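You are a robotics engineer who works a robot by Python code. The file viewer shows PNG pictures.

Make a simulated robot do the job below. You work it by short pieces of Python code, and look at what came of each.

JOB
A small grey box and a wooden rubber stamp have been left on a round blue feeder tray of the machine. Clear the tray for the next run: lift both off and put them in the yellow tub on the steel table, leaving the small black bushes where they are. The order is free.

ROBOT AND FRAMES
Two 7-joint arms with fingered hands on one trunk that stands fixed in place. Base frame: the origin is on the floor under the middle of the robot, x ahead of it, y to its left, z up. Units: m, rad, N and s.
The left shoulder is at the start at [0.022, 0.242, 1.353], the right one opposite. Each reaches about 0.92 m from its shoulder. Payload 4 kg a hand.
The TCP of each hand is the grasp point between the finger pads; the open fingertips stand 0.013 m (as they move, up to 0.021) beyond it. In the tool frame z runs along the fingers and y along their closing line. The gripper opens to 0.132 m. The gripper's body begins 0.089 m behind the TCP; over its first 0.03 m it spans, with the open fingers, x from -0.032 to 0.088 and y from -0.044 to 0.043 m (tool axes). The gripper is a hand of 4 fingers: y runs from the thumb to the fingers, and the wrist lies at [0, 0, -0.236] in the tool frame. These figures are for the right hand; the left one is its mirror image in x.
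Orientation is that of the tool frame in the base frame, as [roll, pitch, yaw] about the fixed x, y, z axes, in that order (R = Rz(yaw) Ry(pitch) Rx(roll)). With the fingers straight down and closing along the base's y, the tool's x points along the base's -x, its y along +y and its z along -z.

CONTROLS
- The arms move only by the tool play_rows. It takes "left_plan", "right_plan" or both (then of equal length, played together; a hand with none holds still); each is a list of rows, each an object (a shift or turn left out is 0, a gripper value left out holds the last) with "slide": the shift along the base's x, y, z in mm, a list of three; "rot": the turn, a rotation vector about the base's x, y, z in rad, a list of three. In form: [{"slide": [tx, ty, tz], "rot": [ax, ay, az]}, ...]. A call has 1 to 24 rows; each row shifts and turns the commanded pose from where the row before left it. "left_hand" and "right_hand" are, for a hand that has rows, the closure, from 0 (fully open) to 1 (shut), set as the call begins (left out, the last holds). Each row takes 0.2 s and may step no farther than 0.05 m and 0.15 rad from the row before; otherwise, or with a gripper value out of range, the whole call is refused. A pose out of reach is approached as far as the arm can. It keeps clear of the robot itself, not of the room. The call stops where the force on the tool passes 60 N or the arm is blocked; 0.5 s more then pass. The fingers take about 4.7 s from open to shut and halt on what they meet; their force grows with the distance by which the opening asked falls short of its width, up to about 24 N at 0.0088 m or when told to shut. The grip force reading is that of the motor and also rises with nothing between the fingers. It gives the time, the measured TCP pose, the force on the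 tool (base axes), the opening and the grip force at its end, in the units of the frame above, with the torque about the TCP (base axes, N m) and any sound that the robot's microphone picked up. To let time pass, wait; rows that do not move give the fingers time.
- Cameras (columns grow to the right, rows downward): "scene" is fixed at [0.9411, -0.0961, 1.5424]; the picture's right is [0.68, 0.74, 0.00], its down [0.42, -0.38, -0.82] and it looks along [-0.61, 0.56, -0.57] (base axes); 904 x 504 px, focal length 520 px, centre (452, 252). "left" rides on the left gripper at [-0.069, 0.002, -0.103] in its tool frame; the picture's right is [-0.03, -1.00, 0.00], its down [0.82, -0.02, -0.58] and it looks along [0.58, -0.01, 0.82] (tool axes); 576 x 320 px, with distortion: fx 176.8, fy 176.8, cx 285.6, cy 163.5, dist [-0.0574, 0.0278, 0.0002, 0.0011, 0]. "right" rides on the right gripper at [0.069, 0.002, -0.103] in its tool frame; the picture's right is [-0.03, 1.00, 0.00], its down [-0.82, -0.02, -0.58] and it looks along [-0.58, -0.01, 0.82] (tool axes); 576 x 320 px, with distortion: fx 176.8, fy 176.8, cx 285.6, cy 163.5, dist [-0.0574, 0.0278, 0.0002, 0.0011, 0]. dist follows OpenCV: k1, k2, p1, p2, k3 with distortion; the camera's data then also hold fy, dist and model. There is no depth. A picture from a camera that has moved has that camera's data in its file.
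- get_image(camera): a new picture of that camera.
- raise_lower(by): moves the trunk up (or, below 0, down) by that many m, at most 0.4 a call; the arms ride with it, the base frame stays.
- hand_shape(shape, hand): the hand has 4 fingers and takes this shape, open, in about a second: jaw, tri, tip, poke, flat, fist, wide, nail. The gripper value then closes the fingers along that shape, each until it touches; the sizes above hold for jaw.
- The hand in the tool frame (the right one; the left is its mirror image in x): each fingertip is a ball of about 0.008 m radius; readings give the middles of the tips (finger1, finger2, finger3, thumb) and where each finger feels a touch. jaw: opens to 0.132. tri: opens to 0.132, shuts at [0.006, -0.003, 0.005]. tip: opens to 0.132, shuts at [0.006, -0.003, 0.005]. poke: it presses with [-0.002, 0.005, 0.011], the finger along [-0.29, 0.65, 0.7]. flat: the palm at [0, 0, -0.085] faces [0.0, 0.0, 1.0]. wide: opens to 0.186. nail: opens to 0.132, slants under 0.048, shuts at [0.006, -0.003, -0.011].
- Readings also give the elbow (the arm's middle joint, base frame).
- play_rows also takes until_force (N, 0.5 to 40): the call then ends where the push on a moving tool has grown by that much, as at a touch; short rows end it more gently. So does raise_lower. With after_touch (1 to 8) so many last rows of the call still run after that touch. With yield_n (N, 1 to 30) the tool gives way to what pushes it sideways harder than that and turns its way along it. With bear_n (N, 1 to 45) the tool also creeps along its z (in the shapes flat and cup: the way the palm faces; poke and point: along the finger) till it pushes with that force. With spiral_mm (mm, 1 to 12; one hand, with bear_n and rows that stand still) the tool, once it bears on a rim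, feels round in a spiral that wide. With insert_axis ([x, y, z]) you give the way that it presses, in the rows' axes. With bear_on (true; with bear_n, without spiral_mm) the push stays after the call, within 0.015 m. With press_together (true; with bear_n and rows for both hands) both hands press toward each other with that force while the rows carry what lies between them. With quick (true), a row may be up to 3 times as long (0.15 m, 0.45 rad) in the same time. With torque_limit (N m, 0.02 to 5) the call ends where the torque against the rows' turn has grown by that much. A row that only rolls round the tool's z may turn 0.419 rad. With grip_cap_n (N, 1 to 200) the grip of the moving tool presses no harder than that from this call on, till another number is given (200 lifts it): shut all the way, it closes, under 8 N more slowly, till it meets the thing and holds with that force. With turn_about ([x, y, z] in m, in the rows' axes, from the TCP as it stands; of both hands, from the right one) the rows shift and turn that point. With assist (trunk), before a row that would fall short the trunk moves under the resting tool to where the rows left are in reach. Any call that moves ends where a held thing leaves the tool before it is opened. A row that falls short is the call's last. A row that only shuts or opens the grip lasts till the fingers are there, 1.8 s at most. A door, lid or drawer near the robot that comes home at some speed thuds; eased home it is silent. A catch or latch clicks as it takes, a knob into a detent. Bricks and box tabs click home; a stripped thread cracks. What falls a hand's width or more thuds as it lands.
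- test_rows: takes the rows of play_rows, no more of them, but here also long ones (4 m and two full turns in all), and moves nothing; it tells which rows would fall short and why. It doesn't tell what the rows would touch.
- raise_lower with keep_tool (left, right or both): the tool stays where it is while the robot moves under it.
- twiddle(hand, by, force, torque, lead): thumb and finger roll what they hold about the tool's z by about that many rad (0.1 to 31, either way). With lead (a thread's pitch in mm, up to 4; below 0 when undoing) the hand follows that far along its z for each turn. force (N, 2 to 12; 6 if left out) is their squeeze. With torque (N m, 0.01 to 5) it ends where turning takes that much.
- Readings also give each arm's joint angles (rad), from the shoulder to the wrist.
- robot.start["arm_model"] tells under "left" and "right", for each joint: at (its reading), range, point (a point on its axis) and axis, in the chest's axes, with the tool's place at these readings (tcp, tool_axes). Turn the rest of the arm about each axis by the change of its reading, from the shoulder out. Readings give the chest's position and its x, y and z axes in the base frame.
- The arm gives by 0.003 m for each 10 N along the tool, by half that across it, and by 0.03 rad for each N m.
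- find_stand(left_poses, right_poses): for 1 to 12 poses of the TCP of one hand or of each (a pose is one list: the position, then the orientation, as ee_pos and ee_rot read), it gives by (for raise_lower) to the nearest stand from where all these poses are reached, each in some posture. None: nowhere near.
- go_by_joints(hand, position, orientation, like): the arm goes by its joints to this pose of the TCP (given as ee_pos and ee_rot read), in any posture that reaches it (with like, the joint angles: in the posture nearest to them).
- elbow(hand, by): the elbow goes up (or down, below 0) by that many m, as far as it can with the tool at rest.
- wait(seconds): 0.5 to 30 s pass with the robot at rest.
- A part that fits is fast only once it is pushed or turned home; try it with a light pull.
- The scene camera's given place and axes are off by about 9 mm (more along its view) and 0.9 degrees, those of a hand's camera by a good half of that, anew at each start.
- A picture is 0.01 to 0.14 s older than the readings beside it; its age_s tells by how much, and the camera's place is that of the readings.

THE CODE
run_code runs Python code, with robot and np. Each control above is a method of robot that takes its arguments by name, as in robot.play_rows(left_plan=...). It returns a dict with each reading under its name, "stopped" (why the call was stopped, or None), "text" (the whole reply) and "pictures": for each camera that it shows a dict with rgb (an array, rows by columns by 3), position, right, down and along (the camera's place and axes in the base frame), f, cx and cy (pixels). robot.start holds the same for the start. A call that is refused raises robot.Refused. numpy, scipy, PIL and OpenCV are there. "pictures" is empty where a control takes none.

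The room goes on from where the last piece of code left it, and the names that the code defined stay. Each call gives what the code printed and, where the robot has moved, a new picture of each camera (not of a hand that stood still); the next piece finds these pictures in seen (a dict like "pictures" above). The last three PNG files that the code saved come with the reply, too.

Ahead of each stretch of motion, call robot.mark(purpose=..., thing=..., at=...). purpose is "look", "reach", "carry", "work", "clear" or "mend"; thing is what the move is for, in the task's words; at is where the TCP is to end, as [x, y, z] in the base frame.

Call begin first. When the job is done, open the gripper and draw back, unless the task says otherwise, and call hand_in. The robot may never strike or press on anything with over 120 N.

Request:
begin()

```text
The code runs in /workdir/runs/start0.
time_s: 0.0
left_ee_pos: [0.3668, 0.4863, 1.2552]
left_ee_rot: [3.141, 0.0, -3.142]
left_ft_force: [0.5, 0.4, 0.1]
left_ft_torque: [0.02, -0.03, 0.02]
left_width: 0.132
left_gripper_force: 0.0
left_shape: jaw
left_fingertips: [[-0.0179, 0.0746, 0.0049], [0.018, 0.0746, 0.0046], [0.0185, -0.0736, 0.0052], [-0.0183, -0.074, 0.0044]]
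left_joint angles: [1.21, 1.452, -0.749, 1.913, -1.454, 2.012, -1.101]
left_elbow: [0.09, 0.5911, 1.3495]
right_ee_pos: [0.4644, 0.0866, 1.2952]
right_ee_rot: [-3.141, -0.001, 3.141]
right_ft_force: [-0.4, -0.2, -0.4]
right_ft_torque: [0.01, 0.0, 0.01]
right_width: 0.132
right_gripper_force: 0.1
right_shape: jaw
right_fingertips: [[0.0188, 0.0746, 0.0054], [-0.0177, 0.0737, 0.0051], [-0.0182, -0.0748, 0.0056], [0.0186, -0.0731, 0.005]]
right_joint angles: [1.667, -0.051, -1.133, 1.302, 1.539, -2.011, -0.206]
right_elbow: [0.3705, -0.1953, 1.3966]
trunk travel left (down, up): [-0.578, 0.177]
chest position: [0.0036, 0.0001, 1.352]
chest axes: [[0.9999, -0.0002, -0.0103], [0.0002, 1.0, -0.0001], [0.0103, 0.0001, 0.9999]]
at 0 s; pictures: scene, right, left
```

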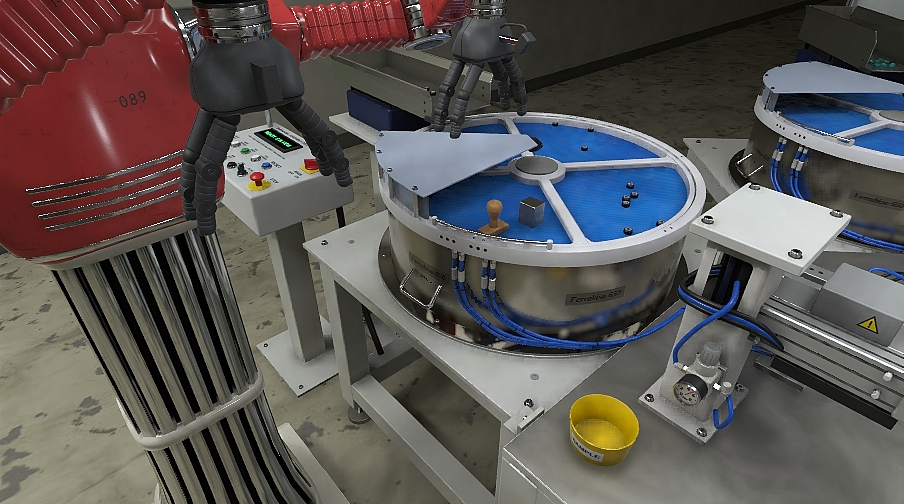

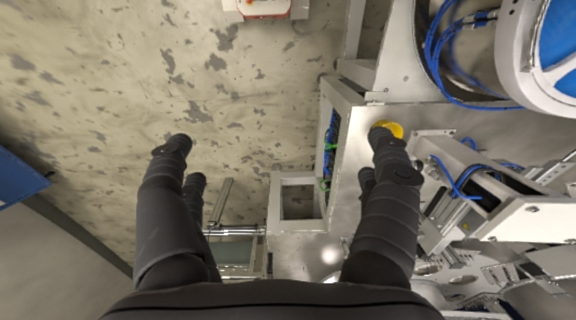

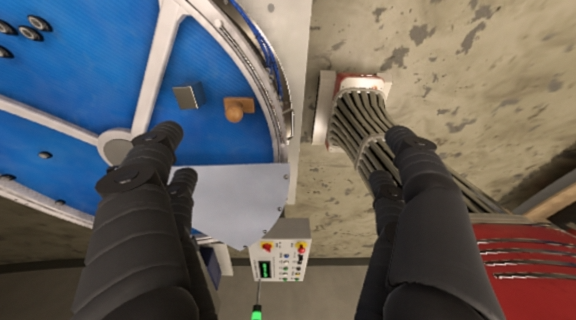

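```python
import cv2, json
from PIL import Image
P=robot.start['pictures']
for k,v in P.items():
    print(k,{a:(b if a!='rgb' else b.shape) for a,b in v.items()})
print({k:v for k,v in robot.start.items() if k not in('pictures','text')})
def crop(p,x0,y0,x1,y1,s,name,grid=None):
    im=cv2.resize(np.ascontiguousarray(p['rgb'][y0:y1,x0:x1]),None,fx=s,fy=s,interpolation=cv2.INTER_CUBIC)
    Image.fromarray(im).save(name)
crop(P['scene'],420,140,660,290,5,'a.png')
crop(P['left'],130,40,310,180,6,'b.png')
crop(P['scene'],490,320,770,504,4,'c.png')
```

```text
scene {'position': array([ 0.9411, -0.0961,  1.5424]), 'right': array([0.6768, 0.7362, 0.    ]), 'down': array([ 0.4164, -0.3828, -0.8247]), 'along': array([-0.6071,  0.5581, -0.5656]), 'f': 520.2, 'cx': 452.0, 'cy': 252.0, 'age_s': 0.024, 'rgb': (504, 904, 3)}
right {'position': array([0.3935, 0.0886, 1.3996]), 'right': array([0.0274, 0.9996, 0.001 ]), 'down': array([ 0.8162, -0.0229,  0.5772]), 'along': array([ 0.577 , -0.015 , -0.8166]), 'f': 176.8, 'cx': 285.6, 'cy': 163.5, 'fy': 176.8, 'dist': array([-0.0574,  0.0278,  0.0002,  0.0011,  0.    ]), 'model': 'radial', 'age_s': 0.034, 'rgb': (320, 576, 3)}
left {'position': array([0.4346, 0.4892, 1.3594]), 'right': array([ 2.450e-02, -9.997e-01, -8.000e-04]), 'down': array([-0.815 , -0.0205,  0.579 ]), 'along': array([-0.5788, -0.0135, -0.8153]), 'f': 176.8, 'cx': 285.6, 'cy': 163.5, 'fy': 176.8, 'dist': array([-0.0574,  0.0278,  0.0002,  0.0011,  0.    ]), 'model': 'radial', 'age_s': 0.032, 'rgb': (320, 576, 3)}
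{'stopped': None, 'time_s': 0.0, 'left_ee_pos': [0.3668, 0.4863, 1.2552], 'left_ee_rot': [3.141, 0.0, -3.142], 'left_ft_force': [0.5, 0.4, 0.1], 'left_ft_torque': [0.02, -0.03, 0.02], 'left_width': 0.132, 'left_gripper_force': 0.0, 'left_shape': 'jaw', 'left_fingertips': [[-0.0179, 0.0746, 0.0049], [0.018, 0.0746, 0.0046], [0.0185, -0.0736, 0.0052], [-0.0183, -0.074, 0.0044]], 'left_joint angles': [1.21, 1.452, -0.749, 1.913, -1.454, 2.012, -1.101], 'left_elbow': [0.09, 0.5911, 1.3495], 'right_ee_pos': [0.4644, 0.0866, 1.2952], 'right_ee_rot': [-3.141, -0.001, 3.141], 'right_ft_force': [-0.4, -0.2, -0.4], 'right_ft_torque': [0.01, 0.0, 0.01], 'right_width': 0.132, 'right_gripper_force': 0.1, 'right_shape': 'jaw', 'right_fingertips': [[0.0188, 0.0746, 0.0054], [-0.0177, 0.0737, 0.0051], [-0.0182, -0.0748, 0.0056], [0.0186, -0.0731, 0.005]], 'right_joint angles': [1.667, -0.051, -1.133, 1.302, 1.539, -2.011, -0.206], 'right_elbow': [0.3705, -0.1953, 1.3966], 'trunk travel left (down, up)': [-0.578, 0.177], 'chest position': [0.0036, 0.0001, 1.352], 'chest axes': [[0.9999, -0.0002, -0.0103], [0.0002, 1.0, -0.0001], [0.0103, 0.0001, 0.9999]], 'arm_model': {'left': {'at': [1.20951, 1.45176, -0.7491, 1.91253, -1.45351, 2.01149, -1.10183], 'range': [[-1.15192, 2.96706], [-0.40143, 2.56563], [-2.56563, 2.56563], [0.03491, 2.51327], [-2.86234, 2.86234], [-2.00713, 2.00713], [-3.00197, 3.00197]], 'point': [[0.019, 0.1703, 0.0015], [0.019, 0.2423, 0.0015], [0.0308, 0.3476, -0.0029], [0.0858, 0.5909, 0.0005], [0.182, 0.5762, 0.0493], [0.3601, 0.4854, 0.1459], [0.3606, 0.4855, 0.0909]], 'axis': [[0.0, -1.0, -0.0001], [0.3527, -0.0001, 0.9357], [-0.1111, -0.9929, 0.0418], [0.4402, -0.0869, -0.8937], [-0.8023, 0.4089, -0.4349], [0.452, 0.892, 0.0049], [-0.0105, -0.0002, 0.9999]], 'slides':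 [False, False, False, False, False, False, False], 'tcp': [0.3625, 0.4855, -0.0905], 'tool_axes': [[-0.9999, 0.0001, -0.0105], [0.0001, 1.0, 0.0002], [0.0105, 0.0002, -0.9999]]}, 'right': {'at': [1.66661, -0.05009, -1.13359, 1.30149, 1.53955, -2.01062, -0.20525], 'range': [[-1.15192, 2.96706], [-0.40143, 2.56563], [-2.56563, 2.56563], [0.03491, 2.51327], [-2.86234, 2.86234], [-2.00713, 2.00713], [-3.00197, 3.00197]], 'point': [[0.019, -0.1705, 0.0015], [0.019, -0.2425, 0.0015], [0.1245, -0.2372, 0.0117], [0.3679, -0.1969, 0.0484], [0.4171, -0.1104, 0.0925], [0.4574, 0.0862, 0.1875], [0.458, 0.0862, 0.1325]], 'axis': [[0.0, -1.0, -0.0001], [0.0965, 0.0001, -0.9953], [0.9941, 0.05, 0.0964], [-0.0663, -0.423, 0.9037], [0.1816, 0.8855, 0.4277], [0.9786, -0.2056, 0.0101], [0.0104, 0.0001, -0.9999]], 'slides': [False, False, False, False, False, False, False], 'tcp': [0.4598, 0.0862, -0.0489], 'tool_axes': [[-0.9999, 0.0017, -0.0104], [0.0017, 1.0, 0.0001], [0.0104, 0.0001, -0.9999]]}}}
at 0 s; pictures: a.png, b.png, c.png
```

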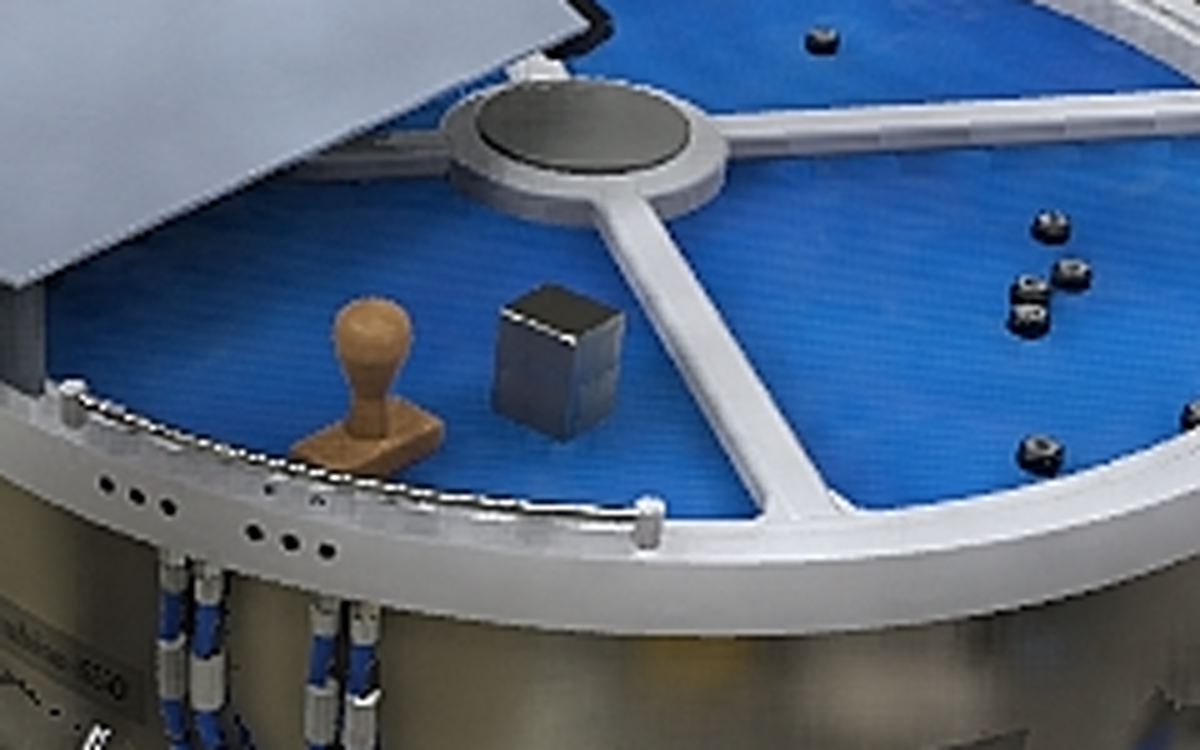

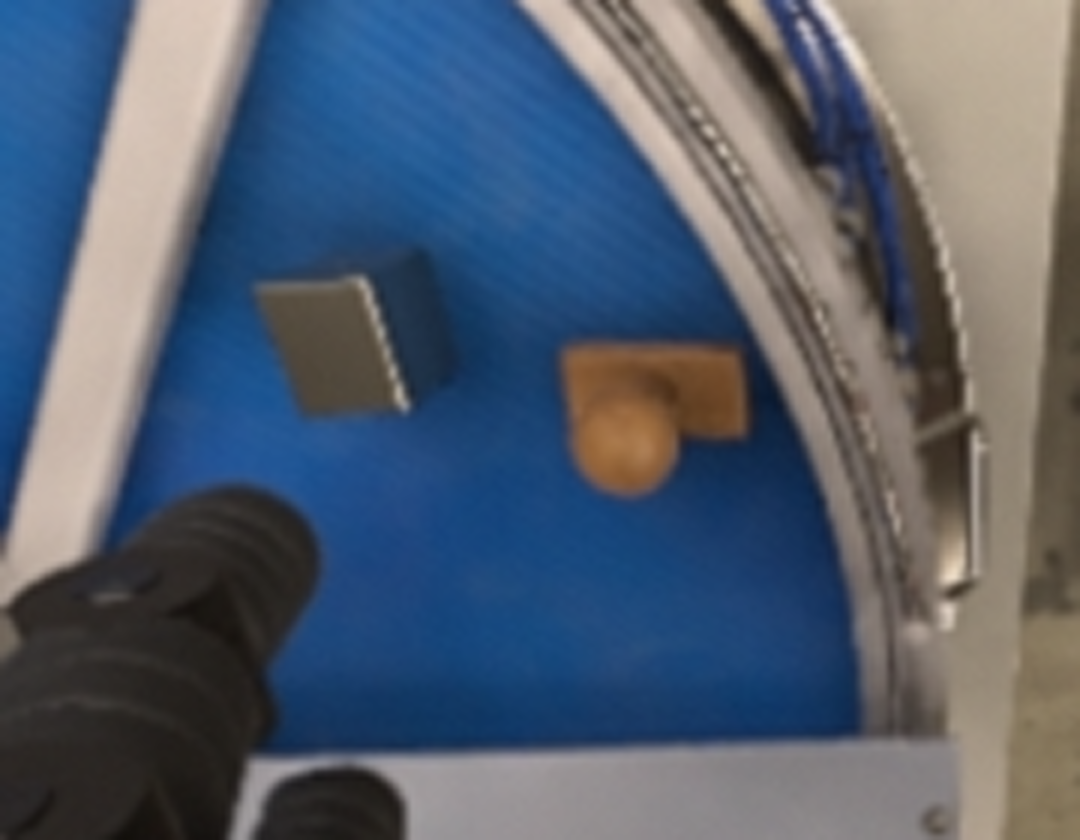

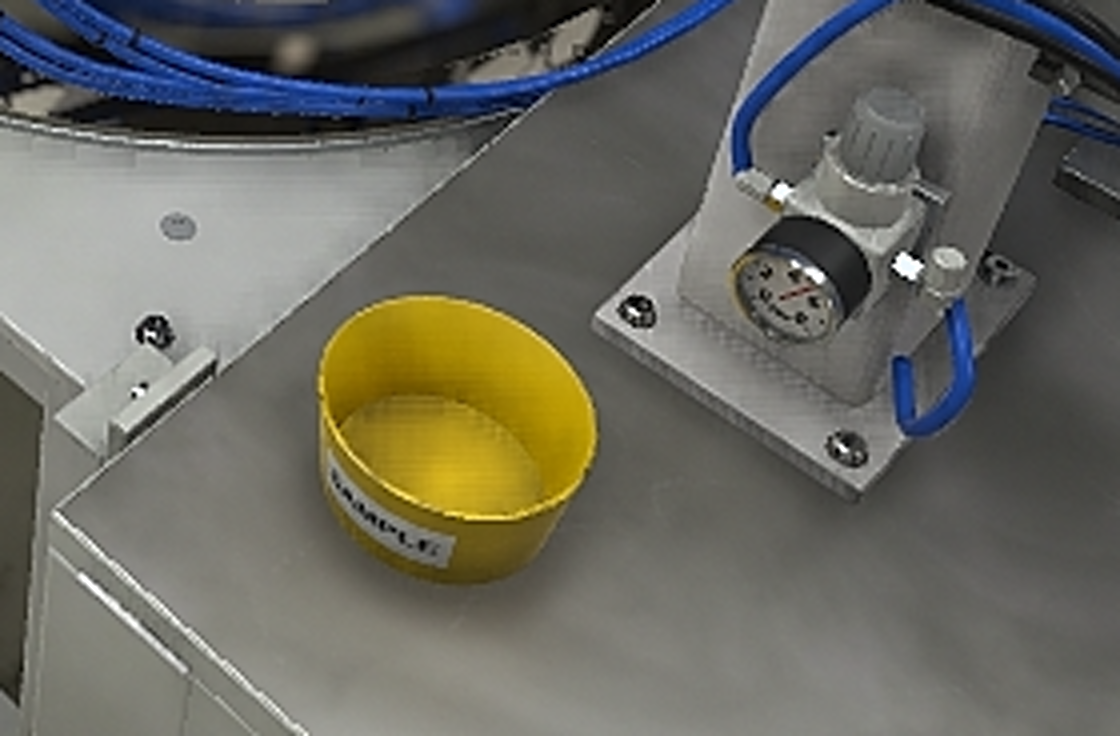

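```python
def ray(p,u,v):
    if 'dist' in p:
        K=np.array([[p['f'],0,p['cx']],[0,p['fy'],p['cy']],[0,0,1]])
        x,y=cv2.undistortPointsIter(np.array([[[u,v]]],float),K,np.array(p['dist']),None,None,(3,100,1e-9))[0,0]
    else: x,y=(u-p['cx'])/p['f'],(v-p['cy'])/p['f']
    d=p['along']+x*p['right']+y*p['down']
    return np.array(p['position']),d/np.linalg.norm(d)
def tri(*rs):
    A=np.zeros((3,3));b=np.zeros(3)
    for o,d in rs:
        M=np.eye(3)-np.outer(d,d);A+=M;b+=M@o
    X=np.linalg.solve(A,b)
    return X.round(4),[round(float(np.linalg.norm(np.cross(X-o,d))),4) for o,d in rs]
def onz(p,u,v,z):
    o,d=ray(p,u,v);return (o+d*(z-o[2])/d[2]).round(4)
def proj(p,X):
    q=np.array(X,float)-p['position'];c=np.array([q@p['right'],q@p['down'],q@p['along']])
    if 'dist' in p:
        K=np.array([[p['f'],0,p['cx']],[0,p['fy'],p['cy']],[0,0,1]])
        return cv2.projectPoints(c[None],np.zeros(3),np.zeros(3),K,np.array(p['dist']))[0][0,0]
    return np.array([p['cx']+p['f']*c[0]/c[2],p['cy']+p['f']*c[1]/c[2]])
S,L,R_=P['scene'],P['left'],P['right']
sa=lambda x,y:ray(S,420+x/5,140+y/5)
lb=lambda x,y:ray(L,130+x/6,40+y/6)
print('knob',tri(sa(372,335),lb(626,443)))
for n,a,b in [('++',(625,311),(256,287)),('+-',(573,341),(360,278)),('--',(500,307),(408,408)),('-+',(549,284),(303,415)),('bot+-',(565,442),(425,248)),('bot--',(492,408),(458,365)),('stampbase++',(443,420),(562,350)),('plate',(15,287),(955,742))]:
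    print(n,tri(sa(*a),lb(*b)))
print('hub',tri(sa(584,126),ray(L,120,151)))
crop(R_,330,60,576,260,5,'a.png')
crop(L,0,0,576,320,2.5,'b.png')
crop(S,340,60,904,504,2.5,'c.png')
```

```text
knob (array([0.315 , 0.5908, 1.0194]), [0.0044, 0.0044])
++ (array([0.3567, 0.7084, 1.0023]), [0.0016, 0.0016])
+- (array([0.3593, 0.6723, 1.0029]), [0.0007, 0.0007])
-- (array([0.3194, 0.6681, 1.0044]), [0.003, 0.003])
-+ (array([0.3138, 0.7087, 0.9982]), [0.0022, 0.0022])
bot+- (array([0.36  , 0.6716, 0.9538]), [0.0016, 0.0016])
bot-- (array([0.3191, 0.6695, 0.9536]), [0.0025, 0.0025])
stampbase++ (array([0.3308, 0.6224, 0.9723]), [0.0031, 0.0031])
plate (array([0.2213, 0.4795, 1.0487]), [0.0068, 0.0068])
hub (array([0.1827, 0.9137, 0.9683]), [0.0107, 0.0107])
at 0 s; pictures: a.png, b.png, c.png
```

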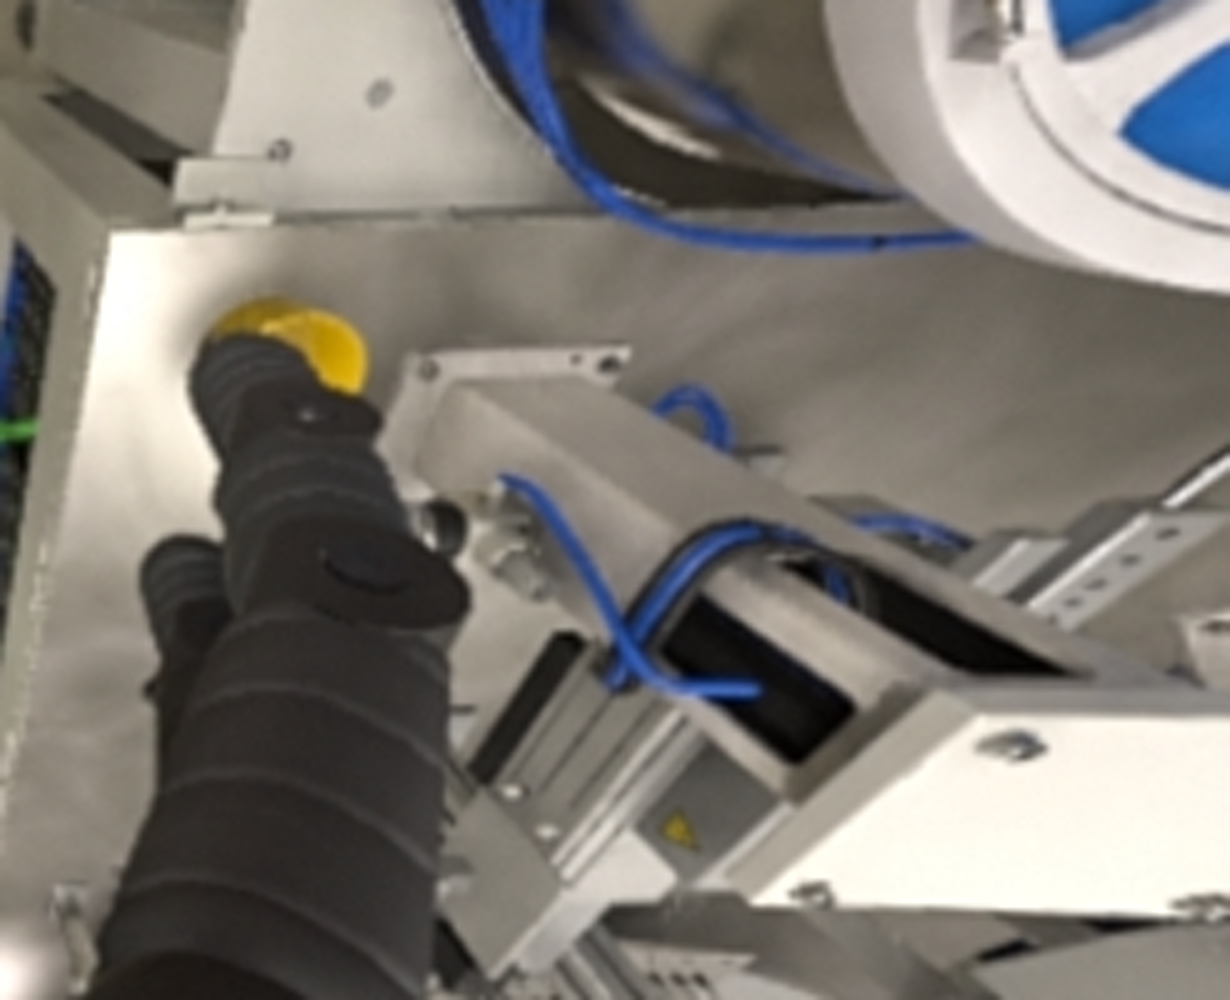

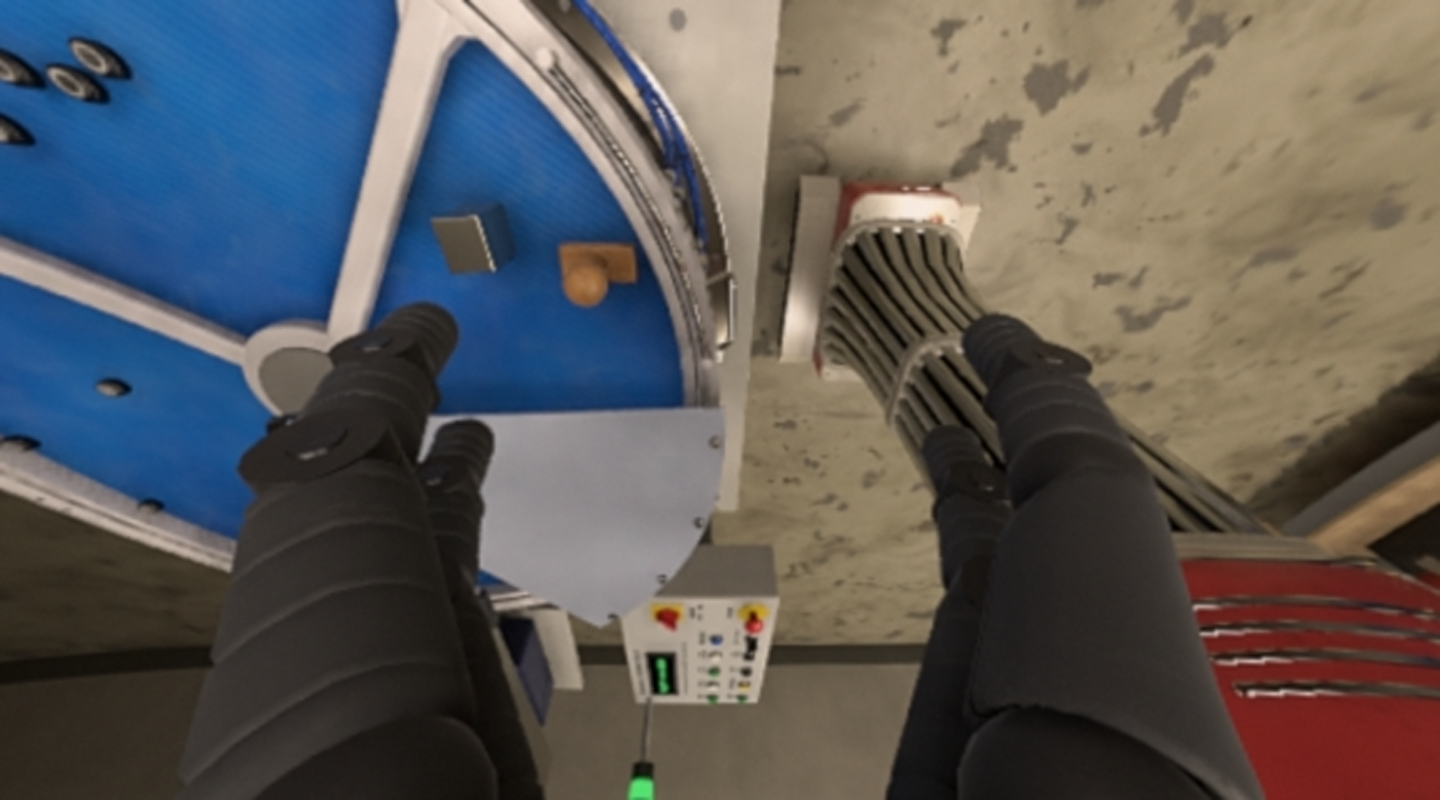

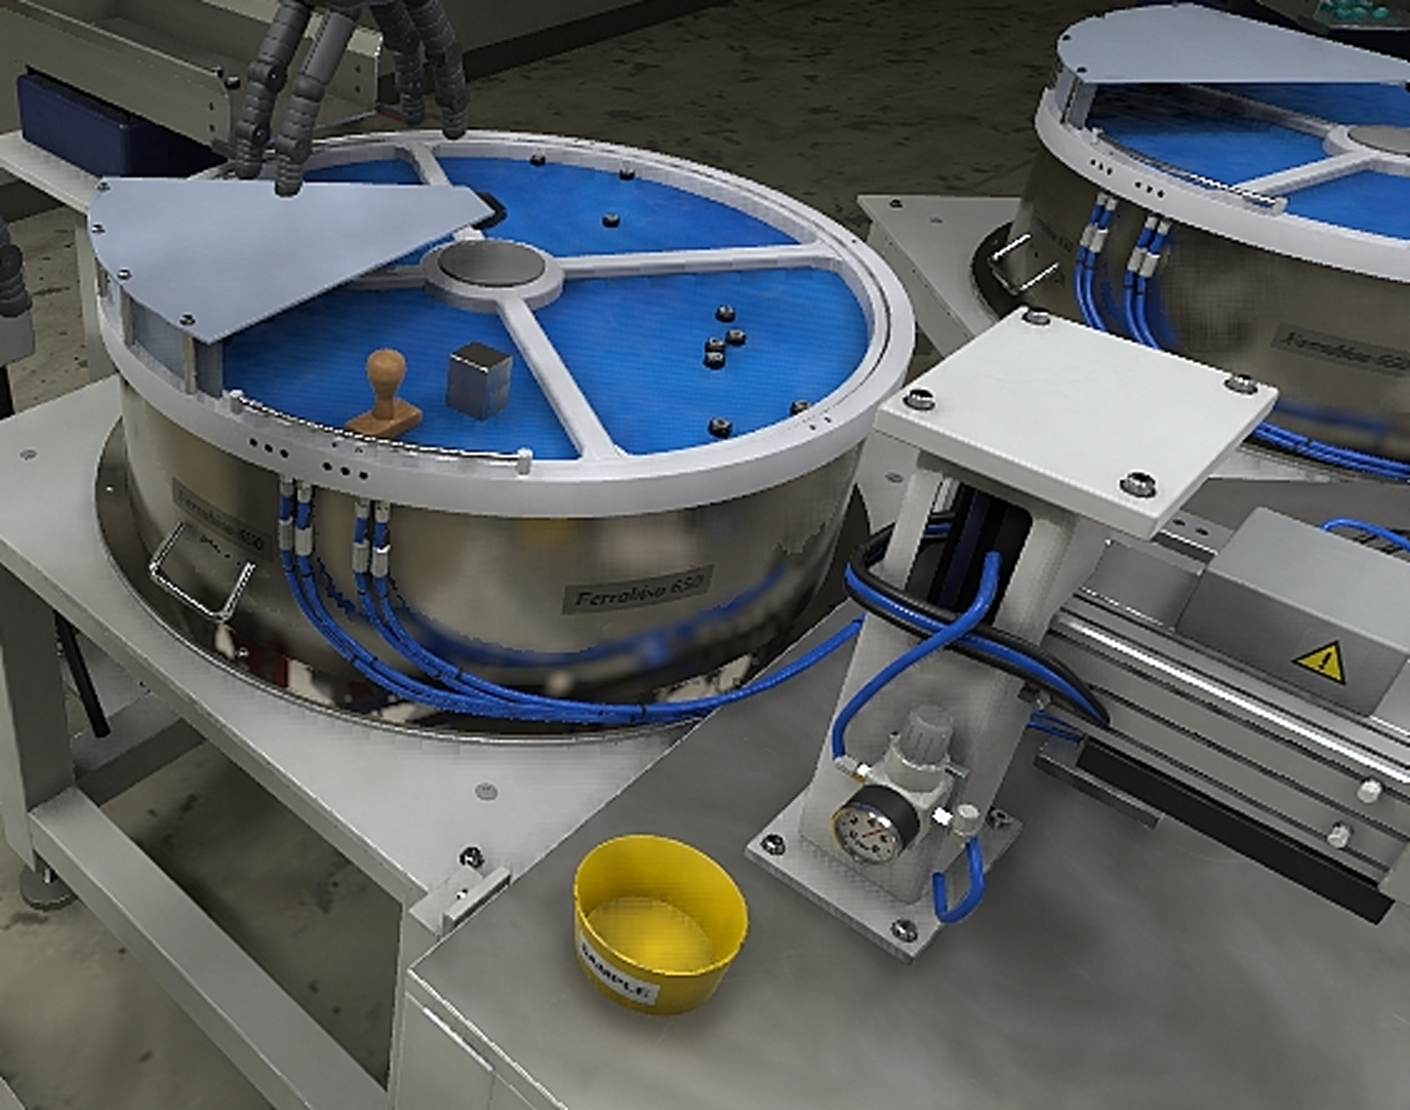

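```python
sc=lambda x,y:ray(S,340+x/2.5,60+y/2.5)
ra=lambda x,y:ray(R_,330+x/5,60+y/5)
lf=lambda x,y:ray(L,x/2.5,y/2.5)
for n,a,b in [('table corner',(410,970),(108,232)),('bolt',(471,858),(279,151)),('disc',(486,792),(379,93)),('colbolt',(772,845),(428,369)),('colbase corner',(748,848),(410,355)),('top bolt',(918,398),(1010,745)),('top corner',(877,408),(975,714)),('top bolt2',(1137,483),(810,893)),('top corner2',(1153,533),(750,903)),('top bolt3',(1241,383),(1200,908))]:
    print(n,tri(sc(*a),ra(*b)))
print('disc3',tri(sc(486,792),lf(678,19)),tri(ra(379,93),lf(678,19)))
print('post',tri(sc(525,455),lf(546,59)))
for a,b in [((714,357),(95,55)),((714,342),(72,80)),((735,335),(8,66)),((611,218),(112,386))]:
    print('bush',tri(sc(*a),lf(*b)))
# fingertips check
from scipy.spatial.transform import Rotation as Rot
def Rm(e): return Rot.from_euler('xyz',e).as_matrix()
st=robot.start
for h in ('left','right'):
    for t in st[h+'_fingertips']:
        X=np.array(st[h+'_ee_pos'])+Rm(st[h+'_ee_rot'])@t
        print(h,X.round(3),proj(S,X).round(1),proj(P[h],X).round(1))
```

```text
table corner (array([0.5996, 0.3309, 0.7609]), [0.007, 0.007])
bolt (array([0.5513, 0.4569, 0.7298]), [0.0058, 0.0058])
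disc (array([0.5137, 0.5203, 0.7252]), [0.006, 0.006])
colbolt (array([0.713 , 0.6089, 0.7644]), [0.005, 0.005])
colbase corner (array([0.7019, 0.5926, 0.7626]), [0.0066, 0.0066])
top bolt (array([0.7118, 0.6203, 1.1466]), [0.0051, 0.0051])
top corner (array([0.6974, 0.6021, 1.1414]), [0.0045, 0.0045])
top bolt2 (array([0.831 , 0.6196, 1.1468]), [0.0053, 0.0053])
top corner2 (array([0.8494, 0.6036, 1.1377]), [0.0002, 0.0002])
top bolt3 (array([0.8338, 0.7842, 1.1442]), [0.0052, 0.0052])
disc3 (array([0.5104, 0.5319, 0.7201]), [0.0002, 0.0002]) (array([0.5158, 0.5337, 0.6929]), [0.002, 0.002])
post (array([0.4568, 0.6014, 0.997 ]), [0.0011, 0.0011])
bush (array([0.4399, 0.9124, 0.9621]), [0.0051, 0.0051])
bush (array([0.4247, 0.9366, 0.9632]), [0.0054, 0.0054])
bush (array([0.4269, 0.9706, 0.9593]), [0.0054, 0.0054])
bush (array([0.147 , 1.1701, 0.9329]), [0.0055, 0.0055])
left [0.385 0.561 1.25 ] [516.1 107.1] [177.8 128. ]
left [0.349 0.561 1.251] [500.4 101.7] [192.2 170.4]
left [0.348 0.413 1.25 ] [434.9 123.2] [378.3 174.2]
left [0.385 0.412 1.251] [450.6 129.2] [396.8 132.8]
right [0.446 0.161 1.29 ] [322.8 166.6] [393.8 130.6]
right [0.482 0.16  1.29 ] [339.7 177.2] [378.2 172.8]
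right [0.483 0.012 1.29 ] [202.6 226.3] [194.6 176.9]
right [0.446 0.014 1.29 ] [189.5 210.5] [179.7 136.6]
at 0 s; pictures: none, as the robot has not moved
```

```python
crop(S,415,70,545,150,9,'a.png')
crop(S,170,130,370,250,6,'b.png')
crop(S,555,380,655,480,10,'c.png')
```

```text
at 0 s; pictures: a.png, b.png, c.png
```

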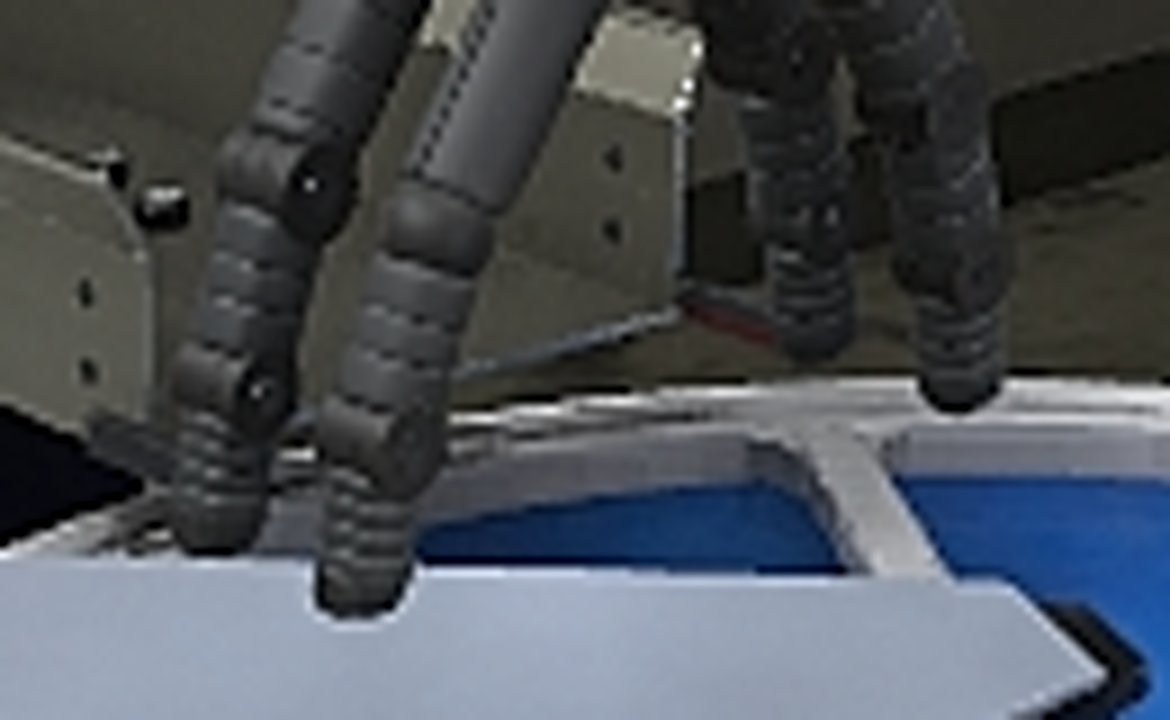

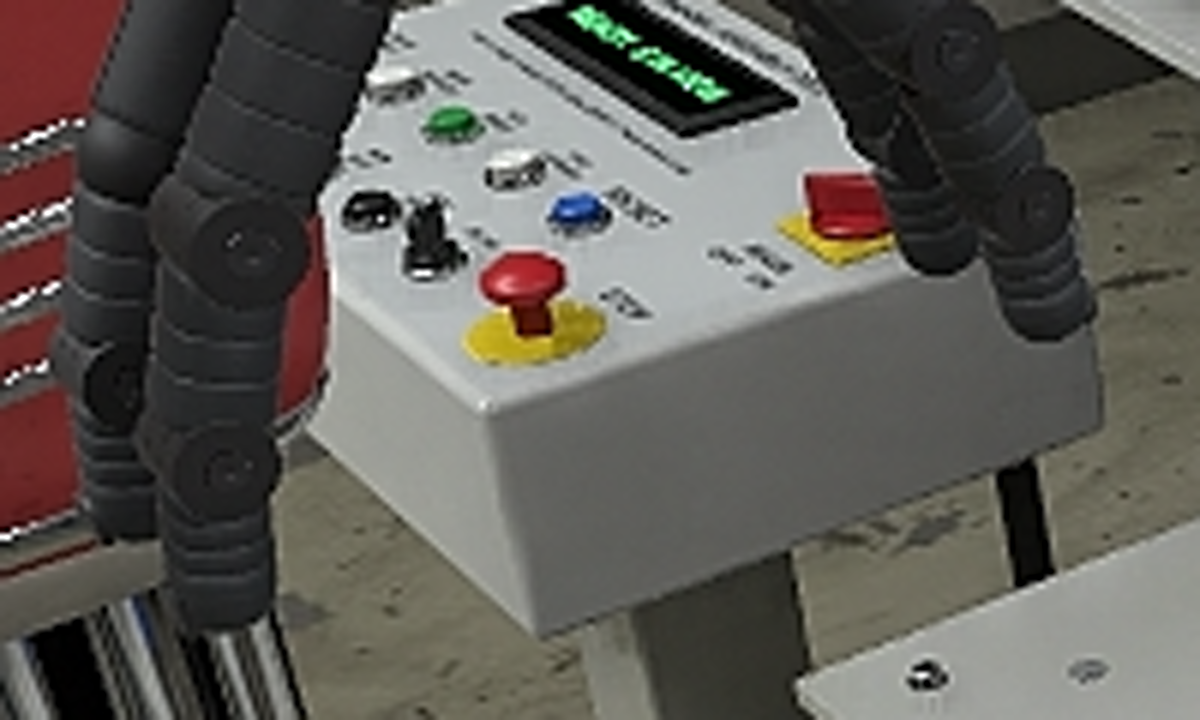

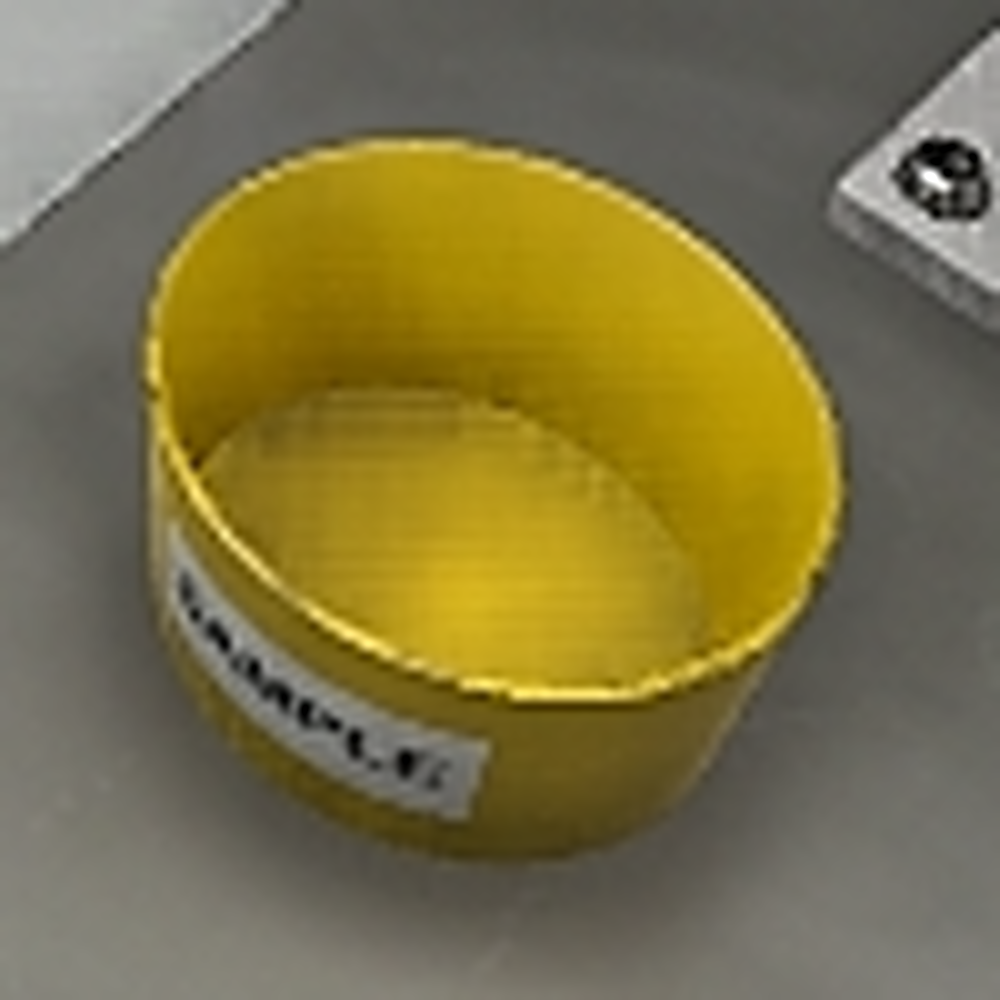

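```python
from scipy.optimize import least_squares
def corr(p,c):
    q=dict(p);M=np.stack([p['right'],p['down'],p['along']],1)
    U,_,Vt=np.linalg.svd(M);M=U@Vt
    q['position']=p['position']+M@c[:3];M2=M@Rot.from_rotvec(c[3:]).as_matrix()
    q['right'],q['down'],q['along']=M2.T;return q
views={'S':('scene',S),'L0':('left',L),'R0':('right',R_)}
pts={}
def add(n,v,uv,s=0.7): pts.setdefault(n,[]).append((v,np.array(uv,float),s))
A=lambda x,y:(420+x/5,140+y/5);B=lambda x,y:(130+x/6,40+y/6);C=lambda x,y:(340+x/2.5,60+y/2.5);D=lambda x,y:(330+x/5,60+y/5);E=lambda x,y:(x/2.5,y/2.5)
for n,a,b in [('knob',(372,335),(626,443)),('++',(625,311),(256,287)),('+-',(573,341),(360,278)),('--',(500,307),(408,408)),('-+',(549,284),(303,415)),('bot+-',(565,442),(425,248)),('bot--',(492,408),(458,365)),('stampbase++',(443,420),(562,350)),('plate',(15,287),(955,742))]:
    add(n,'S',A(*a));add(n,'L0',B(*b))
for n,a,b in [('table corner',(410,970),(108,232)),('bolt',(471,858),(279,151)),('disc',(486,792),(379,93)),('colbolt',(772,845),(428,369)),('colbase corner',(748,848),(410,355)),('top bolt',(918,398),(1010,745)),('top corner',(877,408),(975,714)),('top bolt2',(1137,483),(810,893)),('top bolt3',(1241,383),(1200,908))]:
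    add(n,'S',C(*a));add(n,'R0',D(*b))
add('disc','L0',E(678,19))
for n,a,b in [('post',(525,455),(546,59)),('b1',(714,354),(95,55)),('b2',(714,342),(72,80)),('pb1',(188,320),(714,441)),('pb2',(124,274),(699,522)),('pb3',(98,229),(661,579))]:
    add(n,'S',C(*a));add(n,'L0',E(*b))
known=[]
def tips(st,h): return [np.array(st[h+'_ee_pos'])+Rm(st[h+'_ee_rot'])@t for t in st[h+'_fingertips']]
for X,uv in zip(tips(st,'left'),[(958,375),(812,325),(218,515),(362,578)]): known.append(('S',X,np.array([415+uv[0]/9,70+uv[1]/9]),1.0))
for X,uv in zip(tips(st,'right'),[(935,232),(1047,295),(220,582),(130,495)]): known.append(('S',X,np.array([170+uv[0]/6,130+uv[1]/6]),1.3))
def BA(verbose=True):
    names=list(pts);X0=[tri(*[ray(views[v][1],*uv) for v,uv,s in pts[n]])[0] for n in names]
    ci={'scene':0,'left':1,'right':2}
    def cams(x): return {v:corr(p,x[6*ci[c]:6*ci[c]+6]) for v,(c,p) in views.items()}
    sig=np.array([.005,.005,.008,.009,.009,.009]+[.003,.003,.004,.005,.005,.005]*2)
    def f(x):
        V=cams(x);r=[x[:18]/sig]
        for i,n in enumerate(names):
            for v,uv,s in pts[n]: r.append((proj(V[v],x[18+3*i:21+3*i])-uv)/s)
        for v,X,uv,s in known: r.append((proj(V[v],X)-uv)/s)
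        return np.concatenate(r)
    o=least_squares(f,np.r_[np.zeros(18),np.ravel(X0)],loss='soft_l1',x_scale=0.01)
    V=cams(o.x);XX={n:o.x[18+3*i:21+3*i] for i,n in enumerate(names)}
    if verbose:
        print(o.x[:18].reshape(3,6).round(4),o.cost)
        for n in names: print(n,XX[n].round(4),[round(float(np.linalg.norm(proj(V[v],XX[n])-uv)),1) for v,uv,s in pts[n]])
    return {c:o.x[6*i:6*i+6] for c,i in ci.items()},V,XX
CC,V,XX=BA()
def circ(Pp):
    Pp=np.array(Pp)[:,:2];A_=np.c_[2*Pp,np.ones(len(Pp))];s=np.linalg.lstsq(A_,(Pp**2).sum(1),rcond=None)[0]
    r=np.sqrt(s[2]+s[:2]@s[:2]);return s[:2].round(4),round(r,4),np.std(np.linalg.norm(Pp-s[:2],axis=1)).round(4)
rim=[(152,350),(190,240),(290,165),(420,143),(580,180),(720,280),(815,410),(838,490),(800,600),(700,675),(580,696),(420,668),(280,590),(185,475)]
flo=[(205,460),(280,405),(380,387),(500,405),(600,465),(680,555)]
out=[(200,700),(290,790),(400,848),(520,865),(620,845)]
for z in (0.79,0.80,0.81,0.82,0.83): print('rim',z,circ([onz(V['S'],555+x/10,380+y/10,z) for x,y in rim]))
for z in (0.74,0.75,0.76): print('floor',z,circ([onz(V['S'],555+x/10,380+y/10,z) for x,y in flo+out]))
```

```text
[[-0.0024  0.0018  0.0041  0.0107 -0.0037 -0.0091]
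 [ 0.0004 -0.0034  0.0043 -0.0004  0.0062  0.0037]
 [ 0.003   0.001  -0.0038 -0.0013  0.0181  0.0017]] 11.702056787331504
knob [0.3204 0.5789 1.0367] [0.3, 0.2]
++ [0.3628 0.6857 1.0262] [0.4, 0.2]
+- [0.3647 0.6538 1.0248] [0.6, 0.4]
-- [0.3273 0.6487 1.0271] [0.2, 0.2]
-+ [0.3235 0.6848 1.0236] [0.1, 0.1]
bot+- [0.3645 0.654  0.9765] [0.0, 0.0]
bot-- [0.3262 0.6513 0.9772] [0.0, 0.0]
stampbase++ [0.336  0.6084 0.9925] [0.1, 0.0]
plate [0.2245 0.4746 1.0571] [0.3, 0.3]
table corner [0.594  0.3385 0.7733] [0.2, 0.5]
bolt [0.5448 0.4621 0.7448] [0.0, 0.1]
disc [0.5073 0.5249 0.7413] [0.2, 0.1, 0.3]
colbolt [0.7032 0.613  0.7802] [0.2, 0.5]
colbase corner [0.6926 0.5973 0.7793] [0.1, 0.2]
top bolt [0.7022 0.6202 1.1585] [0.3, 0.2]
top corner [0.6878 0.6025 1.1531] [0.2, 0.2]
top bolt2 [0.8204 0.6216 1.1581] [0.1, 0.1]
top bolt3 [0.8217 0.7844 1.1579] [0.0, 0.0]
post [0.455  0.591  1.0132] [0.2, 0.1]
b1 [0.4415 0.8751 0.9917] [0.0, 0.0]
b2 [0.4277 0.8993 0.9908] [0.6, 0.2]
pb1 [0.1942 0.4807 1.0634] [0.3, 0.3]
pb2 [0.091  0.4931 1.0641] [0.1, 0.2]
pb3 [-0.0076  0.5357  1.0626] [0.1, 0.2]
rim 0.79 (array([0.6803, 0.4991]), np.float64(0.0578), np.float64(0.0007))
rim 0.8 (array([0.6837, 0.4911]), np.float64(0.0571), np.float64(0.0007))
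rim 0.81 (array([0.6872, 0.4832]), np.float64(0.0563), np.float64(0.0007))
rim 0.82 (array([0.6906, 0.4752]), np.float64(0.0555), np.float64(0.0007))
rim 0.83 (array([0.694 , 0.4672]), np.float64(0.0547), np.float64(0.0007))
floor 0.74 (array([0.6837, 0.4941]), np.float64(0.0495), np.float64(0.0006))
floor 0.75 (array([0.6869, 0.4867]), np.float64(0.0489), np.float64(0.0006))
floor 0.76 (array([0.6901, 0.4793]), np.float64(0.0483), np.float64(0.0006))
at 0 s; pictures: none, as the robot has not moved
```

```python
R0=Rm(st['left_ee_rot'])
R0=np.diag([-1.,1,-1])
def ori(yaw,tilt=0,tdir=0):
    # yaw about base z from start; tilt: fingers lean toward direction tdir
    ax=np.array([np.sin(tdir),-np.cos(tdir),0])
    return Rot.from_rotvec(ax*tilt).as_matrix()@Rot.from_rotvec([0,0,yaw]).as_matrix()@R0
def pose(p,Rr): return [float(a) for a in list(p)+list(Rot.from_matrix(Rr).as_euler('xyz'))]
print(ori(0,0.3,0)[:,2])
for yaw in (0,-0.8,-1.57,0.8,1.57,3.14):
  for tilt in (0,0.15,0.3):
    r=robot.find_stand(left_poses=[pose([0.69,0.475,0.805],ori(yaw,tilt,0.33))])
    print(yaw,tilt,r['text'][:300].replace('\n',' | '))
```

```text
[ 0.29552021  0.         -0.95533649]
0 0 by: -0.5
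0 0.15 by: -0.5
0 0.3 by: -0.5
-0.8 0 by: -0.5
-0.8 0.15 by: -0.5
-0.8 0.3 by: -0.5
-1.57 0 by: -0.5
-1.57 0.15 by: -0.5
-1.57 0.3 by: -0.5
0.8 0 by: -0.5
0.8 0.15 by: -0.5
0.8 0.3 by: -0.5
1.57 0 by: -0.5
1.57 0.15 by: -0.5
1.57 0.3 by: -0.5
3.14 0 by: -0.5
3.14 0.15 by: -0.5
3.14 0.3 by: -0.5
at 0 s; pictures: scene
```

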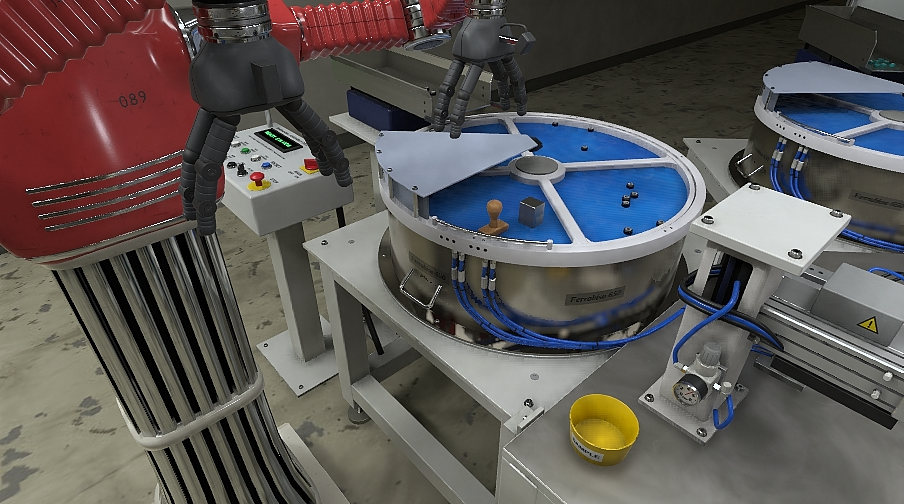

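```python
for tilt in (0.35,0.4,0.45,0.5,0.6,0.7,0.8):
    r=robot.find_stand(left_poses=[pose([0.69,0.475,0.805],ori(0,tilt,0.33))])
    r2=robot.find_stand(right_poses=[pose([0.69,0.475,0.805],ori(0,tilt,0.82))])
    print(tilt,r['text'][:300].replace('\n',' | '),r2['text'])
def seg(p0,Ra,p1,Rb):
    return {'slide':[float(a) for a in (np.array(p1)-p0)*1000],'rot':[float(a) for a in Rot.from_matrix(Rb@Ra.T).as_rotvec()]}
p0=np.array(st['left_ee_pos'])
for tilt in (0,0.2,0.3,0.4,0.5,0.6):
    r=robot.test_rows(left_plan=[seg(p0,R0,[0.69,0.475,0.805],ori(0,tilt,0.33))])
    print(tilt,r['text'])
```

```text
0.35 by: -0.5 by: None
0.4 by: -0.4 by: None
0.45 by: -0.4 by: None
0.5 by: -0.4 by: None
0.6 by: -0.3 by: None
0.7 by: -0.3 by: None
0.8 by: -0.2 by: None
0 left hand would fall short: row 1 (row 1: the arm is stretched; short by 0.108 m and 0.0 rad; the last pose is in reach with the trunk moved by -0.25 m; with assist the robot looks for a place from which the rows are in reach)
left fingertips at the last pose, as now bent (base frame): [[0.706, 0.548, 0.801], [0.67, 0.548, 0.801], [0.67, 0.4, 0.801], [0.706, 0.4, 0.801]]
0.2 left hand would fall short: row 1 (row 1: the arm is stretched; short by 0.061 m and 0.017 rad; the last pose is in reach with the trunk moved by -0.25 m; with assist the robot looks for a place from which the rows are in reach)
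left fingertips at the last pose, as now bent (base frame): [[0.706, 0.548, 0.81], [0.671, 0.549, 0.803], [0.672, 0.401, 0.793], [0.707, 0.401, 0.8]]
0.3 left hand would fall short: row 1 (row 1: the arm is stretched; short by 0.038 m and 0.017 rad; the last pose is in reach with the trunk moved by -0.2 m; with assist the robot looks for a place from which the rows are in reach)
left fingertips at the last pose, as now bent (base frame): [[0.706, 0.548, 0.814], [0.671, 0.549, 0.804], [0.673, 0.401, 0.789], [0.708, 0.401, 0.8]]
0.4 left hand would fall short: row 1 (row 1: the arm is stretched; short by 0.016 m and 0.017 rad; the last pose is in reach with the trunk moved by -0.15 m; with assist the robot looks for a place from which the rows are in reach)
left fingertips at the last pose, as now bent (base frame): [[0.705, 0.548, 0.818], [0.672, 0.549, 0.805], [0.675, 0.402, 0.786], [0.709, 0.401, 0.799]]
0.5 every row is in reach
left fingertips at the last pose, as now bent (base frame): [[0.704, 0.547, 0.822], [0.672, 0.549, 0.805], [0.677, 0.403, 0.782], [0.709, 0.401, 0.799]]
0.6 every row is in reach
left fingertips at the last pose, as now bent (base frame): [[0.702, 0.547, 0.825], [0.672, 0.549, 0.806], [0.68, 0.404, 0.779], [0.71, 0.402, 0.798]]
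at 0 s; pictures: scene
```

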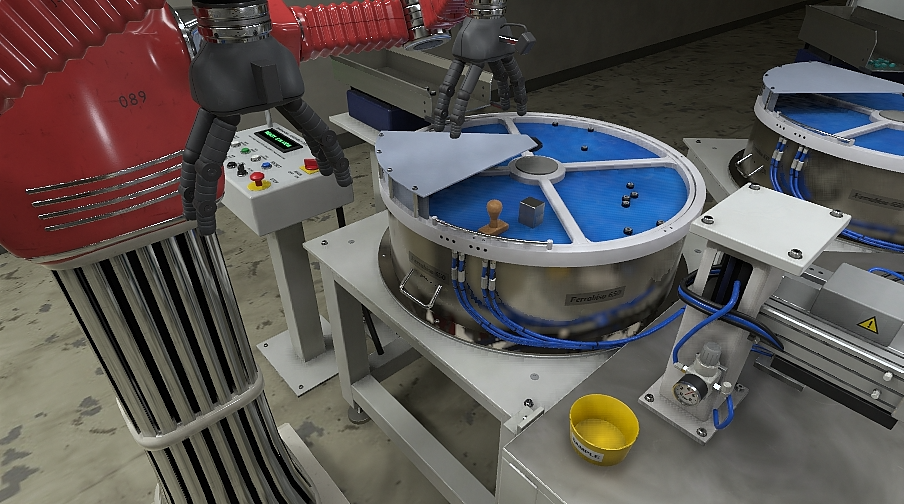

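```python
T=0.55
box=np.array([0.343,0.672,1.008])
for name,Rg in (('close y',ori(0.07,T,0.07)),('close x',ori(1.64,T,1.64))):
    pre=box-Rg[:,2]*0.09
    Rp=ori(0.33,T,0.33)
    way=[(p0,R0),(pre,Rg),(box,Rg),(box+[0,0,0.11],Rg),(np.array([0.62,0.46,1.08]),Rp),(np.array([0.71,0.482,0.9]),Rp),(np.array([0.71,0.482,0.79]),Rp)]
    r=robot.test_rows(left_plan=[seg(*way[i],*way[i+1]) for i in range(len(way)-1)])
    print(name,r['text'])
for T_ in (0.55,0.6,0.65,0.7):
  for pp in ([0.71,0.482,0.79],[0.69,0.475,0.79],[0.70,0.50,0.775]):
    print(T_,pp,robot.test_rows(left_plan=[seg(p0,R0,pp,ori(0.33,T_,0.33))])['text'].split('\n')[0])
```

```text
close y left hand would fall short: row 6 (row 6: the arm is stretched; short by 0.036 m and 0.0 rad; the last pose is in reach with the trunk moved by -0.15 m; with assist the robot looks for a place from which the rows are in reach)
left fingertips at the last pose, as now bent (base frame): [[0.701, 0.557, 0.797], [0.672, 0.547, 0.778], [0.72, 0.407, 0.778], [0.749, 0.417, 0.797]]
close x left hand would fall short: row 6 (row 6: the arm is stretched; short by 0.035 m and 0.0 rad; the last pose is in reach with the trunk moved by -0.15 m; with assist the robot looks for a place from which the rows are in reach)
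left fingertips at the last pose, as now bent (base frame): [[0.701, 0.557, 0.797], [0.672, 0.547, 0.778], [0.72, 0.407, 0.778], [0.749, 0.417, 0.797]]
0.55 [0.71, 0.482, 0.79] left hand would fall short: row 1 (row 1: the arm is stretched; short by 0.024 m and 0.035 rad; the last pose is in reach with the trunk moved by -0.15 m; with assist the robot looks for a place from which the rows are in reach)
0.55 [0.69, 0.475, 0.79] every row is in reach
0.55 [0.7, 0.5, 0.775] left hand would fall short: row 1 (row 1: the arm is stretched; short by 0.031 m and 0.035 rad; the last pose is in reach with the trunk moved by -0.15 m; with assist the robot looks for a place from which the rows are in reach)
0.6 [0.71, 0.482, 0.79] left hand would fall short: row 1 (row 1: the arm is stretched; short by 0.017 m and 0.017 rad; the last pose is in reach with the trunk moved by -0.15 m; with assist the robot looks for a place from which the rows are in reach)
0.6 [0.69, 0.475, 0.79] every row is in reach
0.6 [0.7, 0.5, 0.775] left hand would fall short: row 1 (row 1: the arm is stretched; short by 0.024 m and 0.035 rad; the last pose is in reach with the trunk moved by -0.15 m; with assist the robot looks for a place from which the rows are in reach)
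0.65 [0.71, 0.482, 0.79] left hand would fall short: row 1 (row 1: the arm is stretched; short by 0.012 m and 0.017 rad; the last pose is in reach with the trunk moved by -0.15 m; with assist the robot looks for a place from which the rows are in reach)
0.65 [0.69, 0.475, 0.79] every row is in reach
0.65 [0.7, 0.5, 0.775] left hand would fall short: row 1 (row 1: the arm is stretched; short by 0.018 m and 0.017 rad; the last pose is in reach with the trunk moved by -0.15 m; with assist the robot looks for a place from which the rows are in reach)
0.7 [0.71, 0.482, 0.79] left hand would fall short: row 1 (row 1: the arm is stretched; short by 0.007 m and 0.0 rad; the last pose is in reach with the trunk moved by -0.1 m; with assist the robot looks for a place from which the rows are in reach)
0.7 [0.69, 0.475, 0.79] every row is in reach
0.7 [0.7, 0.5, 0.775] left hand would fall short: row 1 (row 1: the arm is stretched; short by 0.014 m and 0.017 rad; the last pose is in reach with the trunk moved by -0.15 m; with assist the robot looks for a place from which the rows are in reach)
at 0 s; pictures: scene
```

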